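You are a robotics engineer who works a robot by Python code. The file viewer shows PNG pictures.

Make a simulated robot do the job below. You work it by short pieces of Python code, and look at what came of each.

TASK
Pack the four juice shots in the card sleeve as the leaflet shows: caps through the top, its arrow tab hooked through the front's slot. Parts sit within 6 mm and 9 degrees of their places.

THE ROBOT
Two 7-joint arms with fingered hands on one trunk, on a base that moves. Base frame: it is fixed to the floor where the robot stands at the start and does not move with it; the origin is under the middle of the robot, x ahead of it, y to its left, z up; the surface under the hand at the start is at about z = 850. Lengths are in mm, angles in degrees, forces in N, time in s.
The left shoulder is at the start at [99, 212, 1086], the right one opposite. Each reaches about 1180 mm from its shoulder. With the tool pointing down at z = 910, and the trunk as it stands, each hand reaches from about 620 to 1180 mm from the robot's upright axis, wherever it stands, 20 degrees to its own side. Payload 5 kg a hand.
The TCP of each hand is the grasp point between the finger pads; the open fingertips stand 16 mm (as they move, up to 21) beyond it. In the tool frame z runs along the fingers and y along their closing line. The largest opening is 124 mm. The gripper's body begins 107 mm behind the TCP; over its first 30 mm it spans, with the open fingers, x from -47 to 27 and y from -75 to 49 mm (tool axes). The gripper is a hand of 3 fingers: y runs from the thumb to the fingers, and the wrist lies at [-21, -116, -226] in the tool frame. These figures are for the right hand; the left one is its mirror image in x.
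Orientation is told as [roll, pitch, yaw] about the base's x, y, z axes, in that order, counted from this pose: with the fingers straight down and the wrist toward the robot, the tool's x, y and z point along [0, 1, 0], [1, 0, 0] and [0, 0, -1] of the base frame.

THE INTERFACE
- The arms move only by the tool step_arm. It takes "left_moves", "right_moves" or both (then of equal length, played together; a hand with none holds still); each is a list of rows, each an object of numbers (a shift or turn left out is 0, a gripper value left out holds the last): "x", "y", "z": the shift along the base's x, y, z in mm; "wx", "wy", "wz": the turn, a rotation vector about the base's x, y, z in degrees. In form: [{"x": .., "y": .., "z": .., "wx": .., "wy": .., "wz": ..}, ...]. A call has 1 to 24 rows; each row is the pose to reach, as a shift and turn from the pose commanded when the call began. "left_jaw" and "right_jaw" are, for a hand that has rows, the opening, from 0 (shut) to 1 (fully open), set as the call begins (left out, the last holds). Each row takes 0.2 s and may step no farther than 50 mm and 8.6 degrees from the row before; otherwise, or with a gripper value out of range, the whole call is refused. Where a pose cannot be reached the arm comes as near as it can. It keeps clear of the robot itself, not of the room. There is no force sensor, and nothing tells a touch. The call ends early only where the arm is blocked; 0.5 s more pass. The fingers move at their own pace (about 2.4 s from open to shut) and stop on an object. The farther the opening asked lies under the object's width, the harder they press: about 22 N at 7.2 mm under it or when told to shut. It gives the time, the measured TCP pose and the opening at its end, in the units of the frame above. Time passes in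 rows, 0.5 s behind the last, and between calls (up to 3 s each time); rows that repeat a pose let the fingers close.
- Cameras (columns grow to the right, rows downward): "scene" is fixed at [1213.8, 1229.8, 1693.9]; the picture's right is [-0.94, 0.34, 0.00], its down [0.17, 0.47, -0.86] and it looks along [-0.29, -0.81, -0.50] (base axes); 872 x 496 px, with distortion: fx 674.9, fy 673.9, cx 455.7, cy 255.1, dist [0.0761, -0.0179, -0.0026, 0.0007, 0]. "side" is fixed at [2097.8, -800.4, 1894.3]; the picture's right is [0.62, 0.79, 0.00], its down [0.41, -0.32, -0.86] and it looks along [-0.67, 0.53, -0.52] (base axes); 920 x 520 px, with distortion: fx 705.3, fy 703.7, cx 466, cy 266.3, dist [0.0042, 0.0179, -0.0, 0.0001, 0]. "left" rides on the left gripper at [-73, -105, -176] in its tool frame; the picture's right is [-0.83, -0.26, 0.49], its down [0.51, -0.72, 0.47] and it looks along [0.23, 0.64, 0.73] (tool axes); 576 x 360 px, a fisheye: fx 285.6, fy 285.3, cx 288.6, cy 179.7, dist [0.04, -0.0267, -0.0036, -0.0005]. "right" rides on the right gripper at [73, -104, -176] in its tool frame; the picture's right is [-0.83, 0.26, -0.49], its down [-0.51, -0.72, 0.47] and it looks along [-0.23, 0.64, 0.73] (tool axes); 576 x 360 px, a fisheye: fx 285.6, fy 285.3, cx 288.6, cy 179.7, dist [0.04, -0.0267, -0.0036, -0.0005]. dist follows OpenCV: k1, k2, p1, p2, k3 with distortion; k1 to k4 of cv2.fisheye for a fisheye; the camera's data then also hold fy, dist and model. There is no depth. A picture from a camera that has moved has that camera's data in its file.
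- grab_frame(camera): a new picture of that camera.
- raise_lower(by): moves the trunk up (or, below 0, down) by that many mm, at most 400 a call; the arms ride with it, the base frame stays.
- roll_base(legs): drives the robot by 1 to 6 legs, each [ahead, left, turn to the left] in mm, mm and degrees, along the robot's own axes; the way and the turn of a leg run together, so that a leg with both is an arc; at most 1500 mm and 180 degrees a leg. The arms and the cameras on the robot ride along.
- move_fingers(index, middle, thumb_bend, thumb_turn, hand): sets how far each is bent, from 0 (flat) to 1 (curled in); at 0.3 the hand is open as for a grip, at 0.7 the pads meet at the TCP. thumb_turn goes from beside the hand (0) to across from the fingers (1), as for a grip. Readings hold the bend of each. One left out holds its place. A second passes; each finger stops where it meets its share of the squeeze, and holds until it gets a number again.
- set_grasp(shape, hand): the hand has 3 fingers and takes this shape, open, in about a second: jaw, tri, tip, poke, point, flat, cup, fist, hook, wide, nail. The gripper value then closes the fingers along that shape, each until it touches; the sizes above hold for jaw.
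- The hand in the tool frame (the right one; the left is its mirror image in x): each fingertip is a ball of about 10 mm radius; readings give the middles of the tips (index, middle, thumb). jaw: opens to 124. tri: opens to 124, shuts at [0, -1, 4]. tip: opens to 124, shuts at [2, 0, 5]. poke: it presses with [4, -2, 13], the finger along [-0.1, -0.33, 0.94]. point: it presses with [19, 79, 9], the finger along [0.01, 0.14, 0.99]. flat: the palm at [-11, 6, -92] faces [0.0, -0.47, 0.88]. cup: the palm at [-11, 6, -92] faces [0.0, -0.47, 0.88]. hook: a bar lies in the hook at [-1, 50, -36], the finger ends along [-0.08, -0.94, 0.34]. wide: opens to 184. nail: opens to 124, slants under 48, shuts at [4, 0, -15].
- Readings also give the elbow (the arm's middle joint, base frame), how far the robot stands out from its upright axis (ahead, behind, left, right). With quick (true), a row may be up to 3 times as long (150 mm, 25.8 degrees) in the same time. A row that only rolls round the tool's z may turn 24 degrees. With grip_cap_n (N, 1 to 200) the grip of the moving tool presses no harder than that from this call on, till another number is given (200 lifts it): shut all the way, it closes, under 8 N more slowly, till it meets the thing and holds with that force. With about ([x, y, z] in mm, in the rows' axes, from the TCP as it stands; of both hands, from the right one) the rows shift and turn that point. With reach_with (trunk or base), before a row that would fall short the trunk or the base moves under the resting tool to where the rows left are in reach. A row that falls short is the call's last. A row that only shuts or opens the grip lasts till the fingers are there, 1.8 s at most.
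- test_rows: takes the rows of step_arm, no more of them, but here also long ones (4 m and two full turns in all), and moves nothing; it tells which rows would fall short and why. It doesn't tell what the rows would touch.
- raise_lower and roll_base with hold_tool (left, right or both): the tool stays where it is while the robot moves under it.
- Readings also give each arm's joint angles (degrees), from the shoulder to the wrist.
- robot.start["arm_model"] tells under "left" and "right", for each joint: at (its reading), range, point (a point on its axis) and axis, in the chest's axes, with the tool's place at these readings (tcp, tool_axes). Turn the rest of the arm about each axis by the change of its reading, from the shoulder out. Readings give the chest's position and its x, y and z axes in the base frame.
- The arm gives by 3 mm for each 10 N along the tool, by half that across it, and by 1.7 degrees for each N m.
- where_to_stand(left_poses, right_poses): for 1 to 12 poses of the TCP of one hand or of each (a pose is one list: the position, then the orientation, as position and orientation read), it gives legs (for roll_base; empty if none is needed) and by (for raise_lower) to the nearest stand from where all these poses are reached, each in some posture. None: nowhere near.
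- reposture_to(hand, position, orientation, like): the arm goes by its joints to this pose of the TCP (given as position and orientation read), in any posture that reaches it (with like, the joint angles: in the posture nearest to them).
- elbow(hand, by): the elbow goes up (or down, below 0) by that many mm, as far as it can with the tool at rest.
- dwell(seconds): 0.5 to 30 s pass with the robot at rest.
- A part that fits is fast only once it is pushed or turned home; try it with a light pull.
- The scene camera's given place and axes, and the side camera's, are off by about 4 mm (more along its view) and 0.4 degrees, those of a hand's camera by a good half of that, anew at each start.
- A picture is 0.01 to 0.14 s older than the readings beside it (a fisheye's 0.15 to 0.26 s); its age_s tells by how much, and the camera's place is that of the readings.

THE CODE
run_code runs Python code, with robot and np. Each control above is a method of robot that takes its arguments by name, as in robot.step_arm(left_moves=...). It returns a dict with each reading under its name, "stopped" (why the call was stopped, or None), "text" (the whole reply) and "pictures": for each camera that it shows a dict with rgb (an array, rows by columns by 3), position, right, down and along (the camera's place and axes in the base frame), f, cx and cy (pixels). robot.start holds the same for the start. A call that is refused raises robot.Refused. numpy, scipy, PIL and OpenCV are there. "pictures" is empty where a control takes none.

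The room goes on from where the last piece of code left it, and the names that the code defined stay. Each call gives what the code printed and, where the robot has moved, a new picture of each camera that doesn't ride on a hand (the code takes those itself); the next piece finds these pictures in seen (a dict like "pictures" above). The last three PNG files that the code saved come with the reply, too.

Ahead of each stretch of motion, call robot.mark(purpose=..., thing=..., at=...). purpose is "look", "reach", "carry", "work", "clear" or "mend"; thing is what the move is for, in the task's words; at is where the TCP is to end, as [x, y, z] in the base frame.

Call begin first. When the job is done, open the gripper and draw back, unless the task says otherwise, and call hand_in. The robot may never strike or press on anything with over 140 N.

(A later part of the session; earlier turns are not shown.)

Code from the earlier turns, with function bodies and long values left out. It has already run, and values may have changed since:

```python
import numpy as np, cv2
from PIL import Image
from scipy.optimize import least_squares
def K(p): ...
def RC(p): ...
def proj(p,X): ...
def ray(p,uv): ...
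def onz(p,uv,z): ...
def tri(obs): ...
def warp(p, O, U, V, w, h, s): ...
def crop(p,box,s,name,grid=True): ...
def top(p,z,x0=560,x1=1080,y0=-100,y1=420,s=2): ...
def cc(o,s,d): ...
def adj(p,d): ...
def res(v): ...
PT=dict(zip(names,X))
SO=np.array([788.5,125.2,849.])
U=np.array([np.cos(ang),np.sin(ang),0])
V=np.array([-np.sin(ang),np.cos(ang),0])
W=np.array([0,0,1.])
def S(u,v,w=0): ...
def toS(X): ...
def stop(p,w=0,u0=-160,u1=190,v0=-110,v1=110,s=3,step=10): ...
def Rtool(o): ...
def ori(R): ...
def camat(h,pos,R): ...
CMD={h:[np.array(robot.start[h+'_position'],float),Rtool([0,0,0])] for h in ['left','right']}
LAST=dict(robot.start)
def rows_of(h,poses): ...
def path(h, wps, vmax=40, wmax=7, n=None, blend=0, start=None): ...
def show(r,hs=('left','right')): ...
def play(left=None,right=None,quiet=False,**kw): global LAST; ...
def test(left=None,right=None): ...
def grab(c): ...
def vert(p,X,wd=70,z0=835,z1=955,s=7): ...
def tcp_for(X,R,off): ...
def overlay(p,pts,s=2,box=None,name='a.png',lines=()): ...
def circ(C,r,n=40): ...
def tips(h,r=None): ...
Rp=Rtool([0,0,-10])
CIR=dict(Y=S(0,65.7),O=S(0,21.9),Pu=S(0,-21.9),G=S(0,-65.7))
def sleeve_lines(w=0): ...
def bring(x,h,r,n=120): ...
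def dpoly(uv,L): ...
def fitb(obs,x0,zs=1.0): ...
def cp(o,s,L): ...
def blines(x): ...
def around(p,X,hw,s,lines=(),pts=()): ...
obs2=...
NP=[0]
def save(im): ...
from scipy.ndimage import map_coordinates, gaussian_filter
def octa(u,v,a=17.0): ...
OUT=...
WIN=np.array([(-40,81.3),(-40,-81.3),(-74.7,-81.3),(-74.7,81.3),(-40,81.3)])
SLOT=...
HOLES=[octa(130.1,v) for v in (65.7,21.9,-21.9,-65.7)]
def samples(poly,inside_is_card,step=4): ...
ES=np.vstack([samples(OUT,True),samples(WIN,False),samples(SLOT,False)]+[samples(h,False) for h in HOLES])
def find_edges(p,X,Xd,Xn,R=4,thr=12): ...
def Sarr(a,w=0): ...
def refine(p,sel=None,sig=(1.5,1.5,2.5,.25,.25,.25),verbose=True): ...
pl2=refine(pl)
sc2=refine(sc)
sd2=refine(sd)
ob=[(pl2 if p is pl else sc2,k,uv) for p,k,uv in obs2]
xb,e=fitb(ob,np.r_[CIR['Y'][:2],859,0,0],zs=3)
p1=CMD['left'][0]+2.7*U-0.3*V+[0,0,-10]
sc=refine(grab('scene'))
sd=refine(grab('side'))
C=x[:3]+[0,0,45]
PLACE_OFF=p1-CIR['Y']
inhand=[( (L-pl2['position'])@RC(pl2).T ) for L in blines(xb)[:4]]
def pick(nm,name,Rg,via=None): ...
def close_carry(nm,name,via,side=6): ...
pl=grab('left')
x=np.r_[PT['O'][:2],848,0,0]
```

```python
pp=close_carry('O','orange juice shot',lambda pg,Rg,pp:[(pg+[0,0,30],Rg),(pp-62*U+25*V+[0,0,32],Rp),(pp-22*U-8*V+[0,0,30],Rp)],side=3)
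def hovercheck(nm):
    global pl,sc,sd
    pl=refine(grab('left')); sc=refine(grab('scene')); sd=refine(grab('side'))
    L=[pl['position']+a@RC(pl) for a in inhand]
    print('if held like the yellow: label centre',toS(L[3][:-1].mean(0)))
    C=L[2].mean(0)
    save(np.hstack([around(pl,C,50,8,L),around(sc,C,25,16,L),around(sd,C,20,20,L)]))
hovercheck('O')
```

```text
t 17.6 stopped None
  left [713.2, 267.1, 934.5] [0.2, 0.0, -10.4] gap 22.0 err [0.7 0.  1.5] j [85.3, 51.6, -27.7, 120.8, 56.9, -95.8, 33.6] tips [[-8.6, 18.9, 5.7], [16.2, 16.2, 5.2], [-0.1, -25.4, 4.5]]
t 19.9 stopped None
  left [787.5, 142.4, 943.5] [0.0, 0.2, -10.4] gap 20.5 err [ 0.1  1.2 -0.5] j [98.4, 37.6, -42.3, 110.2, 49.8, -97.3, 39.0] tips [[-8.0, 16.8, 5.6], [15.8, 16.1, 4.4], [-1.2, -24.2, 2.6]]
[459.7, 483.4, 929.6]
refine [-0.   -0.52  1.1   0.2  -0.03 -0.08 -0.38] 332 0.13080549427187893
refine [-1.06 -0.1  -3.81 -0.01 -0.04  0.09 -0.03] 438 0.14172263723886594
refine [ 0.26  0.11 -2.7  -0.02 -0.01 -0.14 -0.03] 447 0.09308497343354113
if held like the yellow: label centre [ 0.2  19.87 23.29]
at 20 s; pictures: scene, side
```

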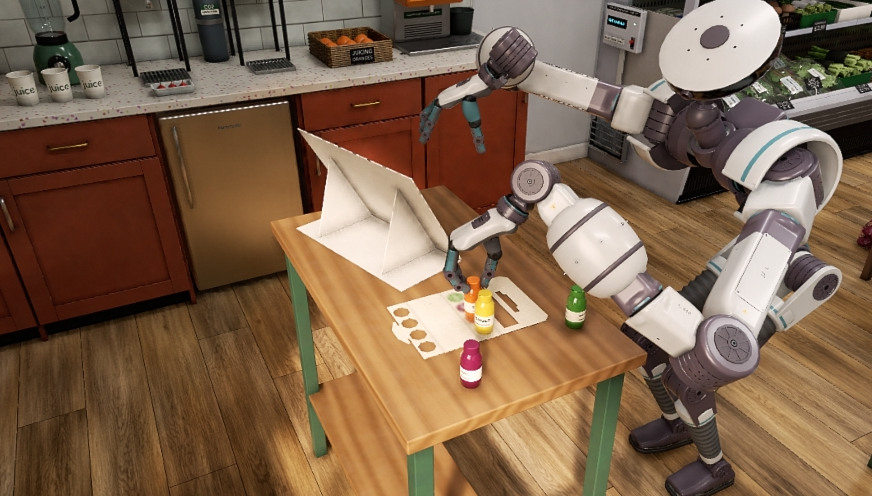

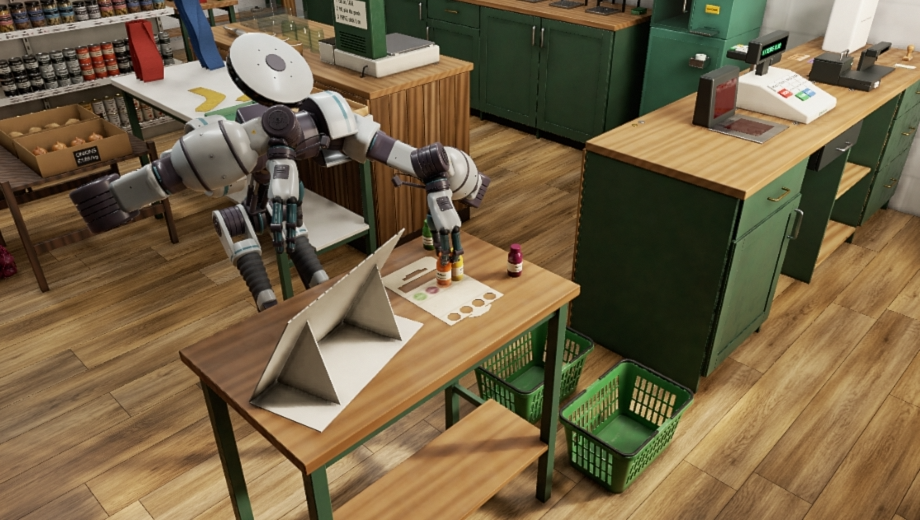

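View /workdir/runs/start0/p6.png

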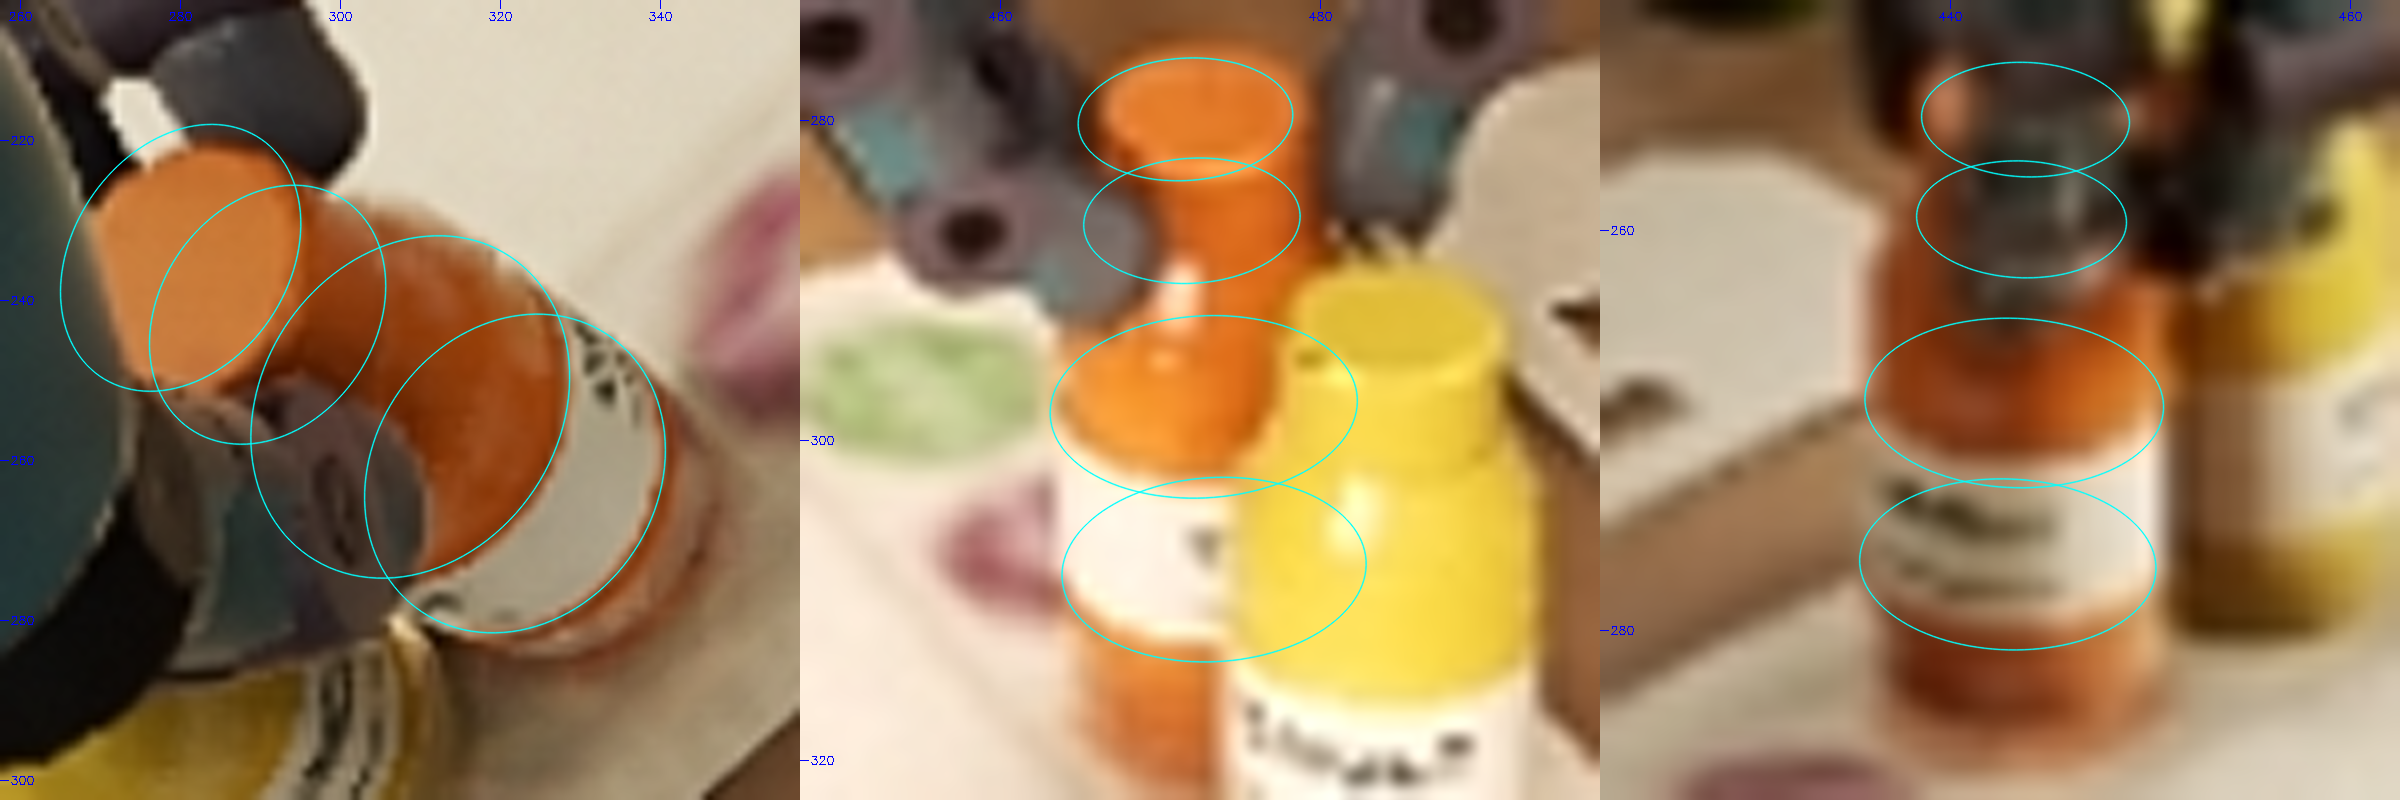

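```python
def save(im):
    NP[0]+=1; im=Image.fromarray(im); k=max(im.size)/1900
    if k>1: im=im.resize((int(im.size[0]/k),int(im.size[1]/k)),Image.LANCZOS)
    im.save(f'p{NP[0]}.png')
def setdown(nm,name,p1):
    global pl,sc,sd
    r=play(left=[(p1+[0,0,5],Rp),(p1+[0,0,1.5],Rp),(p1,Rp)],quiet=True)
    robot.mark(purpose='clear',thing=name,at=(p1+[0,0,42]).tolist())
    r=play(left=[(p1,Rp)],left_jaw=0.42)
    pl=refine(grab('left')); sc=refine(grab('scene')); sd=refine(grab('side'))
    x=np.r_[CIR[nm]+0.5*U,0,0]; C=x[:3]+[0,0,45]
    save(np.hstack([around(pl,C,50,6,blines(x)),around(sc,C,30,10,blines(x)),around(sd,C,25,12,blines(x))]))
setdown('O','orange juice shot',pp-0.7*V)
pg=pick('Pu','purple juice shot',Rp)
pl=grab('left'); x=np.r_[PT['Pu'][:2],848,0,0]
save(around(pl,x[:3]+[0,0,45],60,6,blines(x),tips('left')))
```

```text
t 22.4 stopped None
  left [787.6, 144.7, 935.1] [0.0, 0.0, -10.2] gap 52.3 err [0.5 1.2 1.1] j [97.5, 38.0, -42.4, 110.5, 49.3, -96.5, 39.0] tips [[-8.6, 35.8, 4.7], [16.1, 34.8, 4.7], [-0.2, -36.3, 3.4]]
refine [ 0.09  1.22  2.03  0.1   0.01 -0.   -0.39] 331 0.1477402605015909
refine [-2.15 -0.44 -3.27  0.01 -0.09  0.09 -0.03] 447 0.1431971428728231
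refine [ 0.28  0.15 -2.47 -0.02 -0.01 -0.15 -0.04] 459 0.09009359732909061
t 25.3 stopped None
  left [862.4, 328.0, 932.6] [0.2, 0.2, -10.3] gap 52.3 err [-0.3 -0.6 -0.4] j [96.6, 47.3, -36.3, 94.9, 56.8, -86.1, 19.1] tips [[-8.6, 35.8, 4.7], [16.1, 34.8, 4.7], [-0.2, -36.3, 3.4]]
[407.8, 551.5, 942.0]
at 25 s; pictures: scene, side, p7.png, p8.png
```

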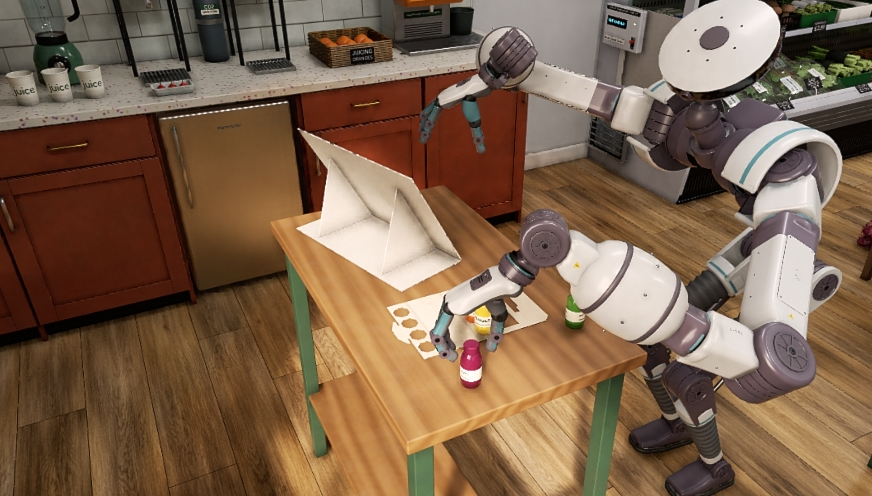

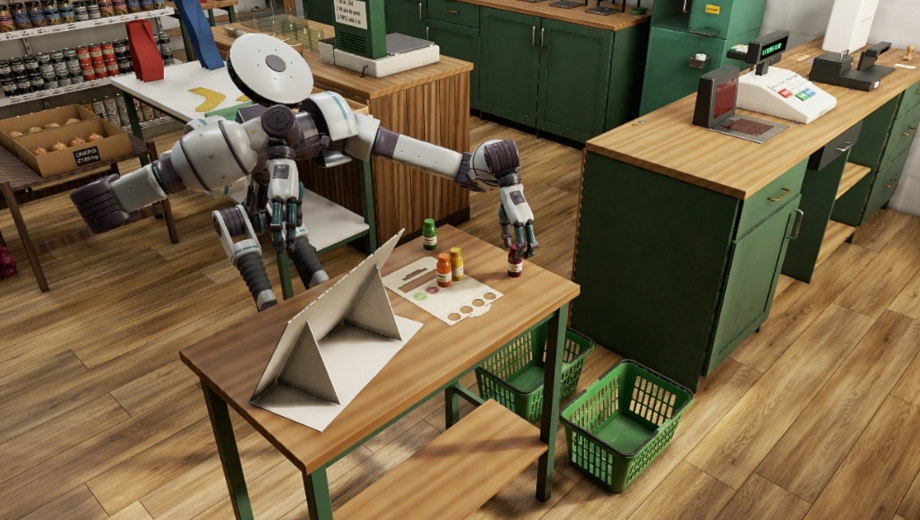

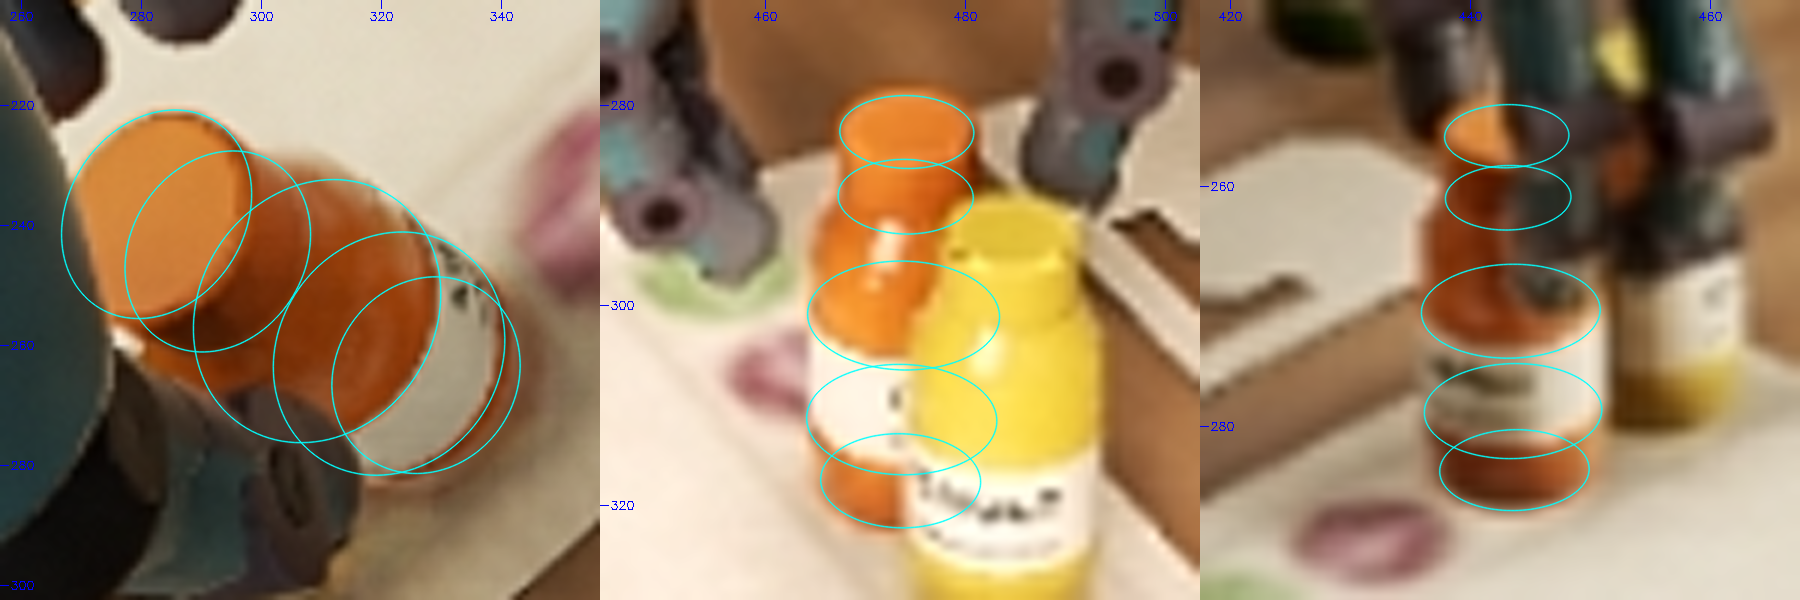

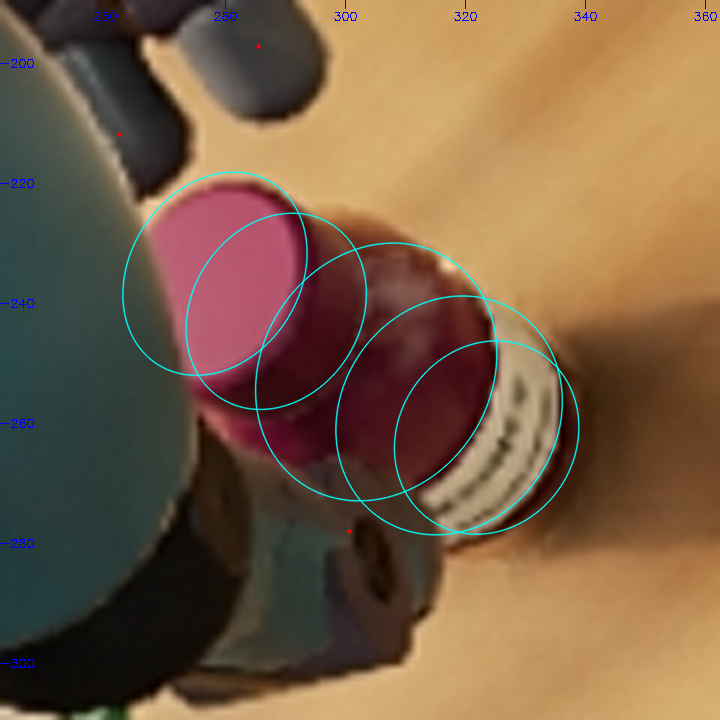

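```python
pp=close_carry('Pu','purple juice shot',lambda pg,Rg,pp:[(pg+[0,0,30],Rg),(pp+64*U+30*V+[0,0,32],Rp),(pp+24*U-8*V+[0,0,30],Rp)],side=3)
hovercheck('Pu')
```

```text
t 27.3 stopped None
  left [862.8, 328.0, 933.0] [0.2, 0.1, -10.3] gap 21.0 err [ 0.1 -0.6  0. ] j [96.6, 47.3, -36.3, 94.9, 56.8, -86.1, 19.1] tips [[-9.0, 16.8, 5.1], [15.6, 18.1, 5.3], [0.0, -22.7, 3.5]]
t 30.2 stopped None
  left [793.8, 100.5, 945.2] [0.1, -0.1, -10.2] gap 18.9 err [1.  2.8 1.2] j [100.1, 33.0, -44.2, 108.9, 47.3, -98.9, 41.2] tips [[-7.0, 15.4, 5.7], [15.6, 17.7, 5.5], [-0.2, -23.3, 4.1]]
[484.4, 450.1, 925.4]
refine [ 0.08  1.83  2.02  0.04  0.13  0.06 -0.44] 232 0.17114555729176567
refine [-2.06 -0.55 -3.1   0.01 -0.08  0.09 -0.02] 455 0.1429564214860192
refine [ 0.28  0.14 -2.54 -0.02 -0.01 -0.13 -0.02] 428 0.11277187065301297
if held like the yellow: label centre [  1.65 -23.08  24.26]
at 30 s; pictures: scene, side, p9.png
```

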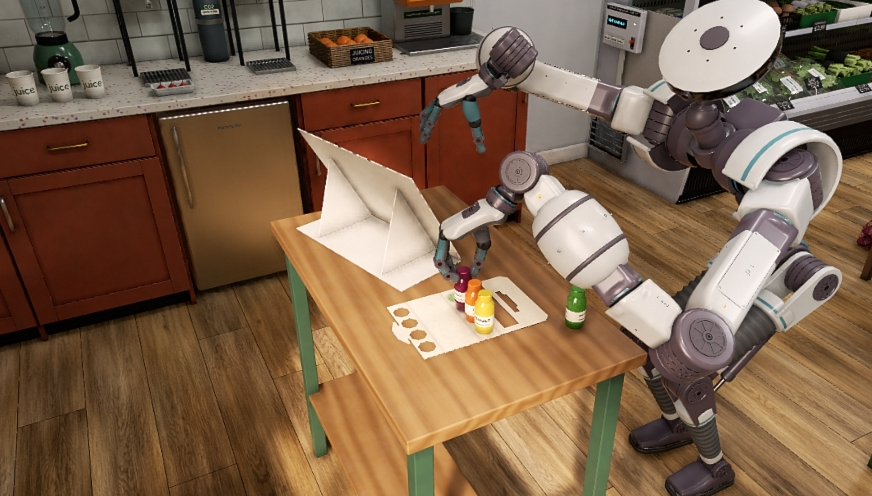

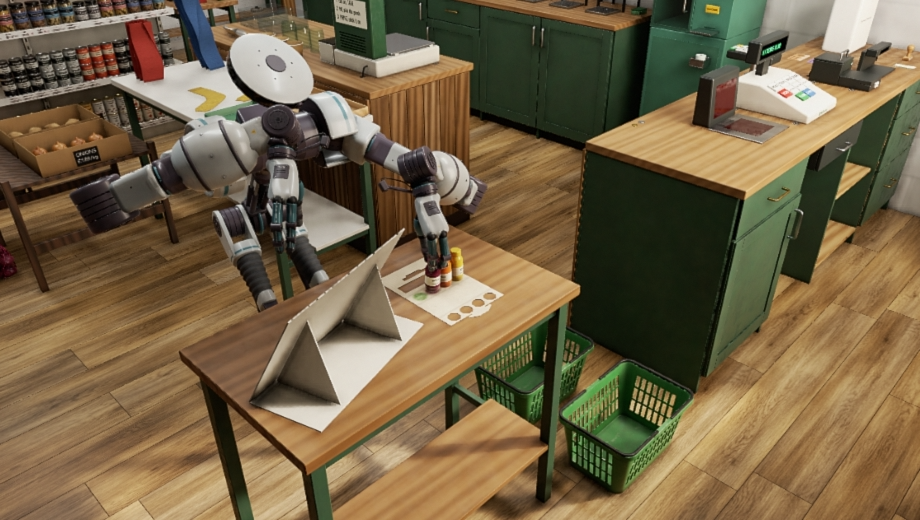

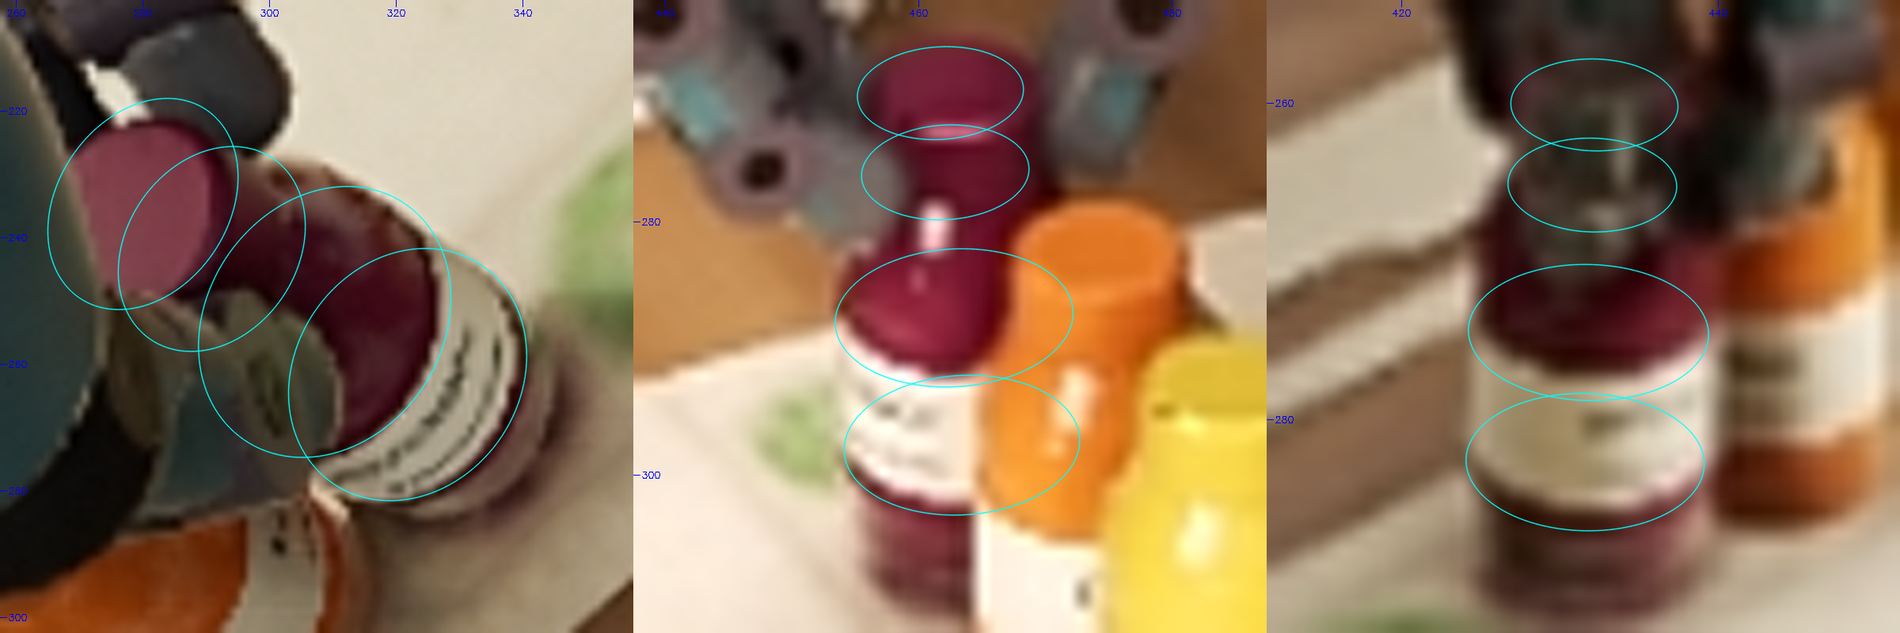

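```python
setdown('Pu','purple juice shot',pp-1.7*V-0.5*U)
pg=pick('G','green juice shot',Rp)
pl=grab('left'); x=np.r_[PT['G'][:2],848,0,0]
save(around(pl,x[:3]+[0,0,45],60,6,blines(x),tips('left')))
```

```text
t 32.6 stopped None
  left [792.3, 99.0, 934.2] [0.1, 0.0, -10.2] gap 50.5 err [0.2 0.  0.2] j [99.2, 33.2, -44.4, 109.2, 46.8, -98.2, 41.2] tips [[-9.0, 36.0, 5.4], [16.3, 36.6, 5.2], [-0.1, -38.1, 4.1]]
refine [-0.18  2.48  2.51  0.04  0.08 -0.03 -0.46] 226 0.10681479492462255
refine [-1.62 -0.37 -3.2   0.01 -0.06  0.09 -0.02] 454 0.1426324539241302
refine [ 0.41 -0.06 -2.26 -0.01 -0.   -0.14 -0.04] 423 0.10452877287292144
t 35.6 stopped None
  left [595.2, 231.5, 933.9] [0.1, 0.0, -10.2] gap 50.9 err [0.3 0.1 0.9] j [86.1, 61.1, -31.8, 138.1, 62.7, -95.4, 48.9] tips [[-9.0, 36.0, 5.4], [16.3, 36.6, 5.2], [0.6, -36.9, 4.3]]
[307.3, 620.6, 953.6]
at 36 s; pictures: scene, side, p10.png, p11.png
```

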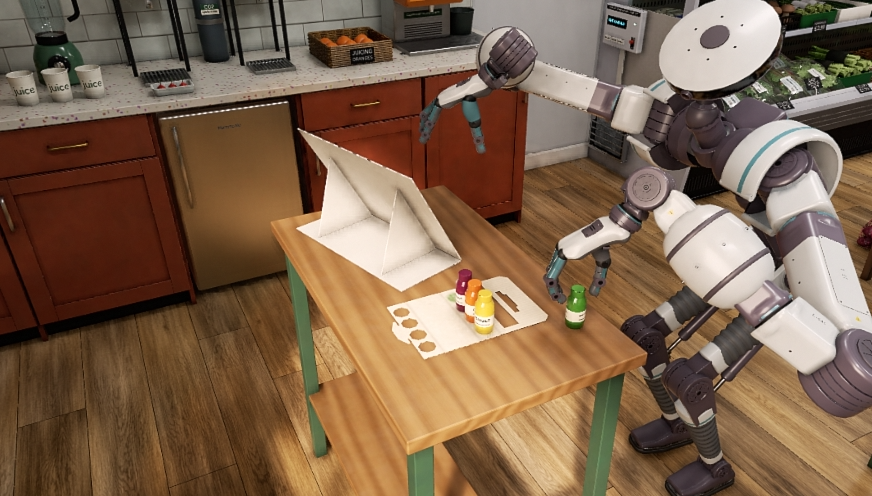

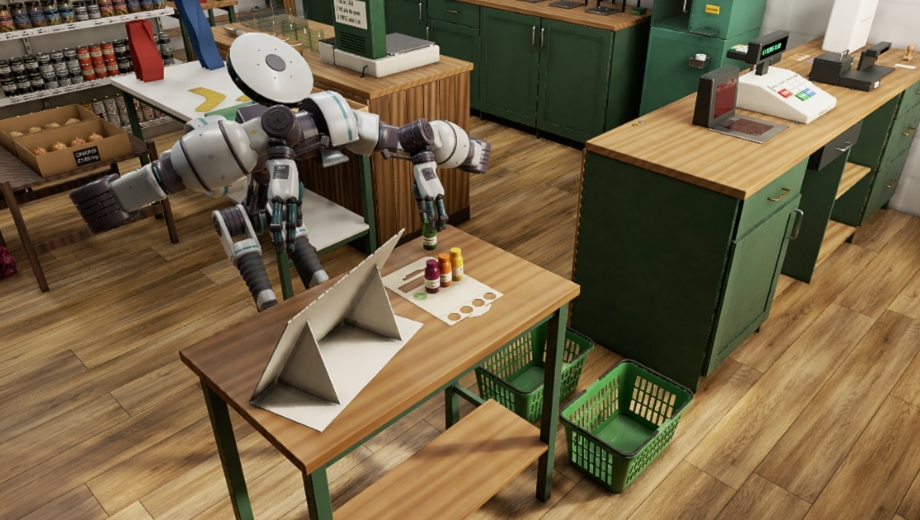

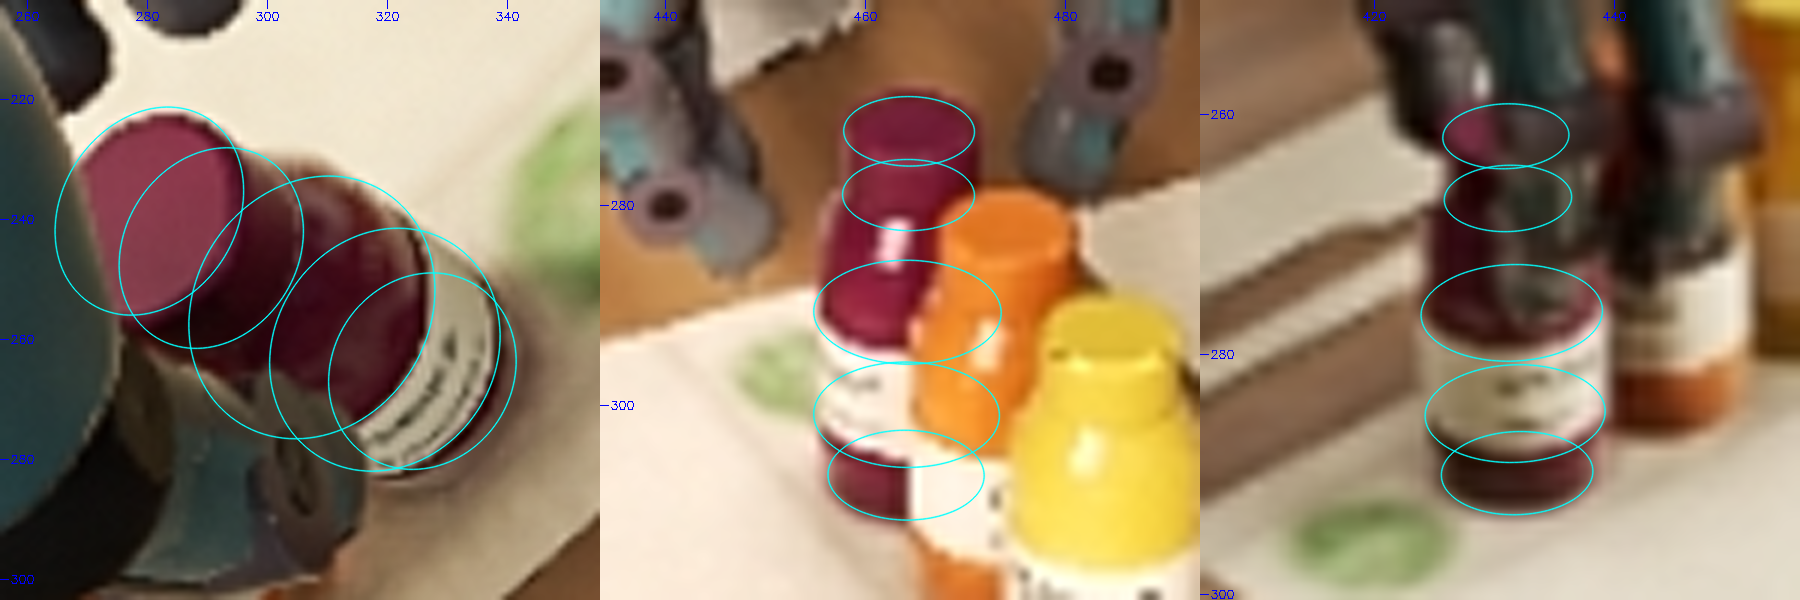

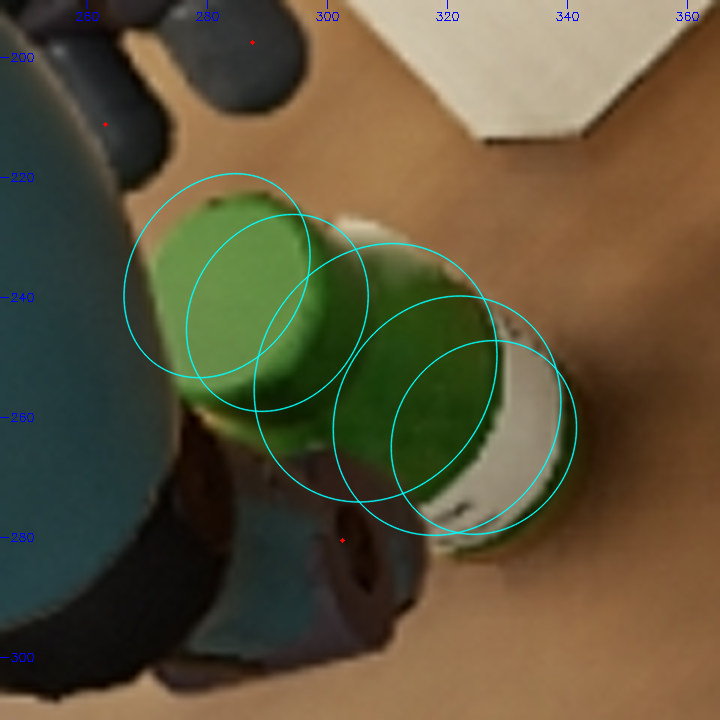

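```python
pp=close_carry('G','green juice shot',lambda pg,Rg,pp:[(pg+[0,0,30],Rg),(pp-50*U-2*V+[0,0,32],Rp),(pp-15*U-7*V+[0,0,28],Rp)],side=3)
hovercheck('G')
```

```text
t 37.6 stopped None
  left [595.5, 231.4, 934.3] [0.1, -0.1, -10.2] gap 20.5 err [0.6 0.  1.3] j [86.1, 61.1, -31.8, 138.1, 62.7, -95.5, 48.9] tips [[-9.1, 19.6, 5.3], [15.7, 19.4, 5.6], [-0.3, -21.7, 3.9]]
t 40.7 stopped None
  left [799.1, 55.0, 944.9] [0.2, 0.1, -10.4] gap 18.3 err [1.  0.7 0.9] j [105.6, 31.4, -52.3, 106.6, 49.0, -96.1, 46.5] tips [[-9.1, 19.6, 5.3], [16.4, 17.3, 4.9], [-0.3, -20.9, 4.2]]
[502.4, 439.8, 958.1]
refine [-0.02  1.57  3.09  0.14 -0.02 -0.01 -0.46] 163 0.09544768437067552
refine [-2.14 -0.4  -3.02  0.01 -0.09  0.09 -0.02] 448 0.13895991491851137
refine [ 0.46  0.14 -3.79 -0.02 -0.   -0.12 -0.02] 395 0.13368752003364018
if held like the yellow: label centre [  1.48 -68.1   23.2 ]
at 41 s; pictures: scene, side, p12.png
```

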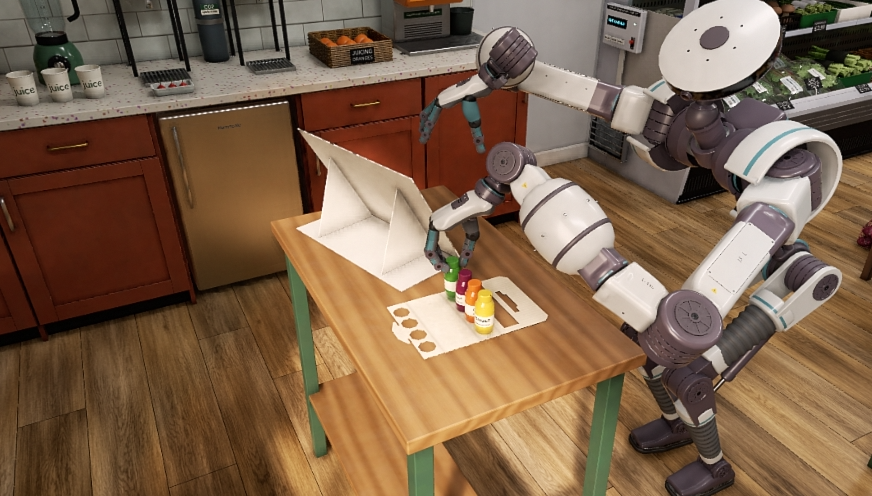

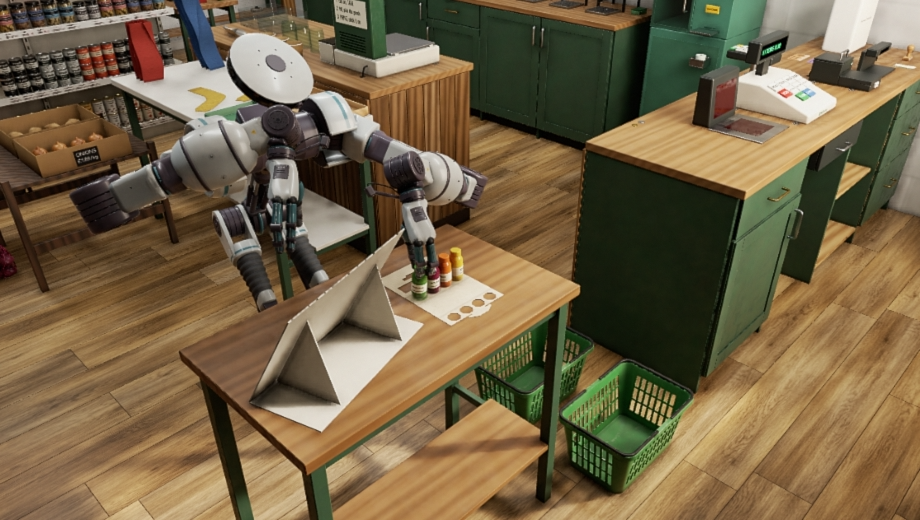

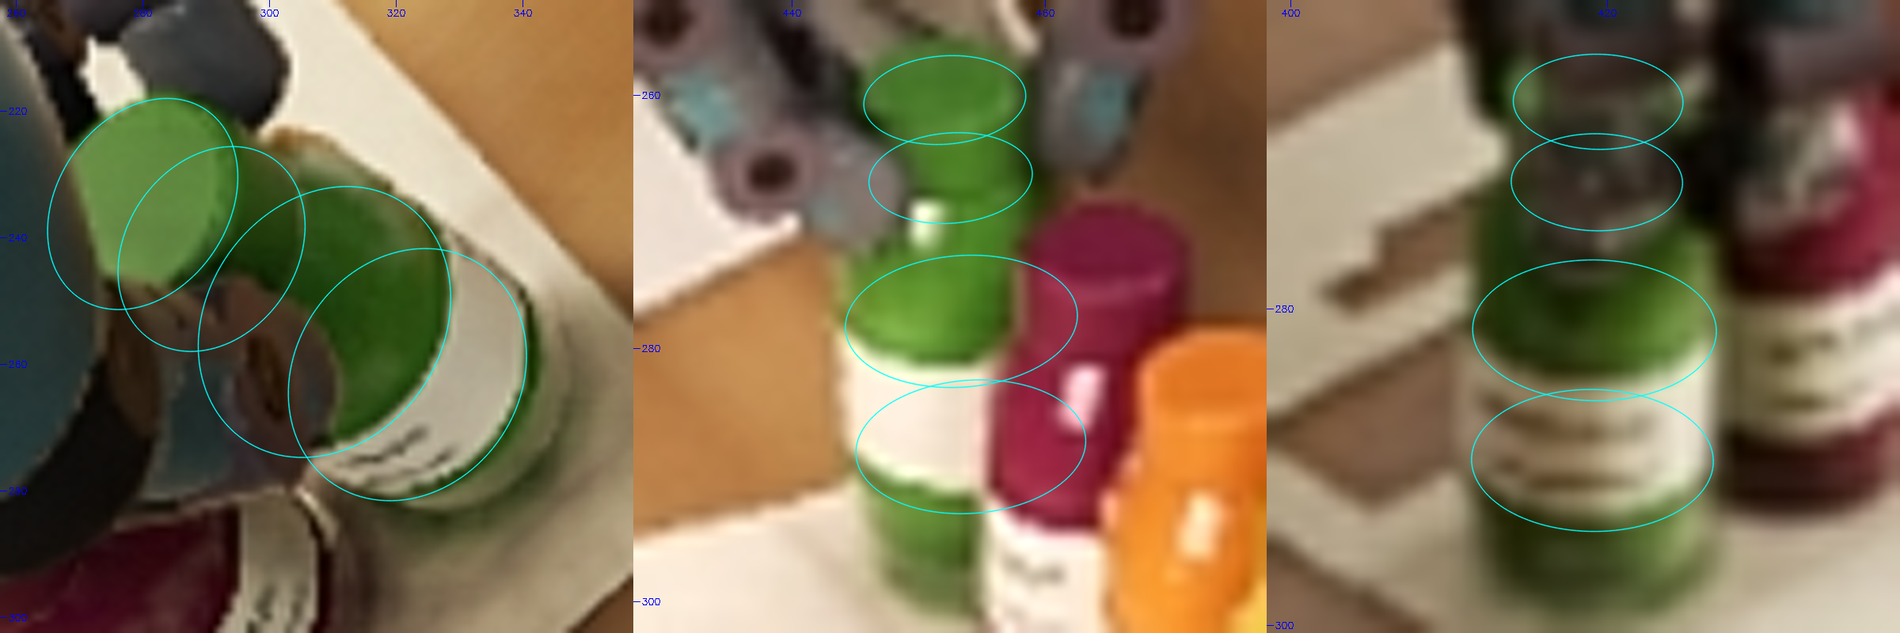

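```python
setdown('G','green juice shot',pp-1.8*U+0.3*V)
print(LAST['text'])
save(crop(pl,(200,90,480,330),6,None))
```

```text
t 43.2 stopped None
  left [795.6, 57.4, 935.8] [0.1, 0.1, -10.2] gap 50.2 err [-0.3  0.1  1.8] j [104.6, 32.0, -52.4, 107.5, 48.5, -95.6, 46.7] tips [[-8.1, 36.1, 5.7], [15.9, 35.8, 3.8], [-0.3, -36.7, 3.2]]
refine [-0.43  1.99  2.51  0.22  0.06  0.   -0.48] 165 0.10039754263615892
refine [-2.2  -0.43 -2.91  0.01 -0.09  0.09 -0.03] 449 0.14469785462196133
refine [ 0.44  0.12 -2.24 -0.02 -0.   -0.12 -0.03] 393 0.1431996172095855
time_s: 43.2
left_position: [795.6, 57.4, 935.8]
left_orientation: [0.1, 0.1, -10.2]
left_finger_gap: 50.2
left_shape: jaw
left_bend: [0.53, 0.53, 0.54, 1.0]
left_fingertips: [[-8.1, 36.1, 5.7], [15.9, 35.8, 3.8], [-0.3, -36.7, 3.2]]
left_joint angles: [104.6, 32.0, -52.4, 107.5, 48.5, -95.6, 46.7]
left_elbow: [498.4, 440.6, 954.6]
right_position: [699.8, -229.3, 1099.3]
right_orientation: [0.1, -5.0, -36.2]
right_finger_gap: 123.7
right_shape: jaw
right_bend: [0.3, 0.3, 0.3, 0.97]
right_fingertips: [[8.4, 70.9, 4.9], [-15.9, 72.0, 5.3], [-0.3, -72.3, 2.0]]
right_joint angles: [139.0, 50.0, -74.7, 118.5, 65.4, -115.6, 91.9]
right_elbow: [424.6, -554.2, 1169.5]
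left joints allow a turn about the tool's z of: [210.0, -130.0]
trunk travel left (down, up): [-275.0, 288.0]
robot x, y, heading: [-0.0, 5.9, 0.3]
stands out: [880.0, 297.0, 533.0, 640.0]
chest position: [83.4, -0.6, 1097.3]
chest axes: [[0.8071, 0.0, -0.5904], [0.0, 1.0, 0.0], [0.5904, 0.0, 0.8071]]
at 43 s; pictures: scene, side, p13.png, p14.png
```

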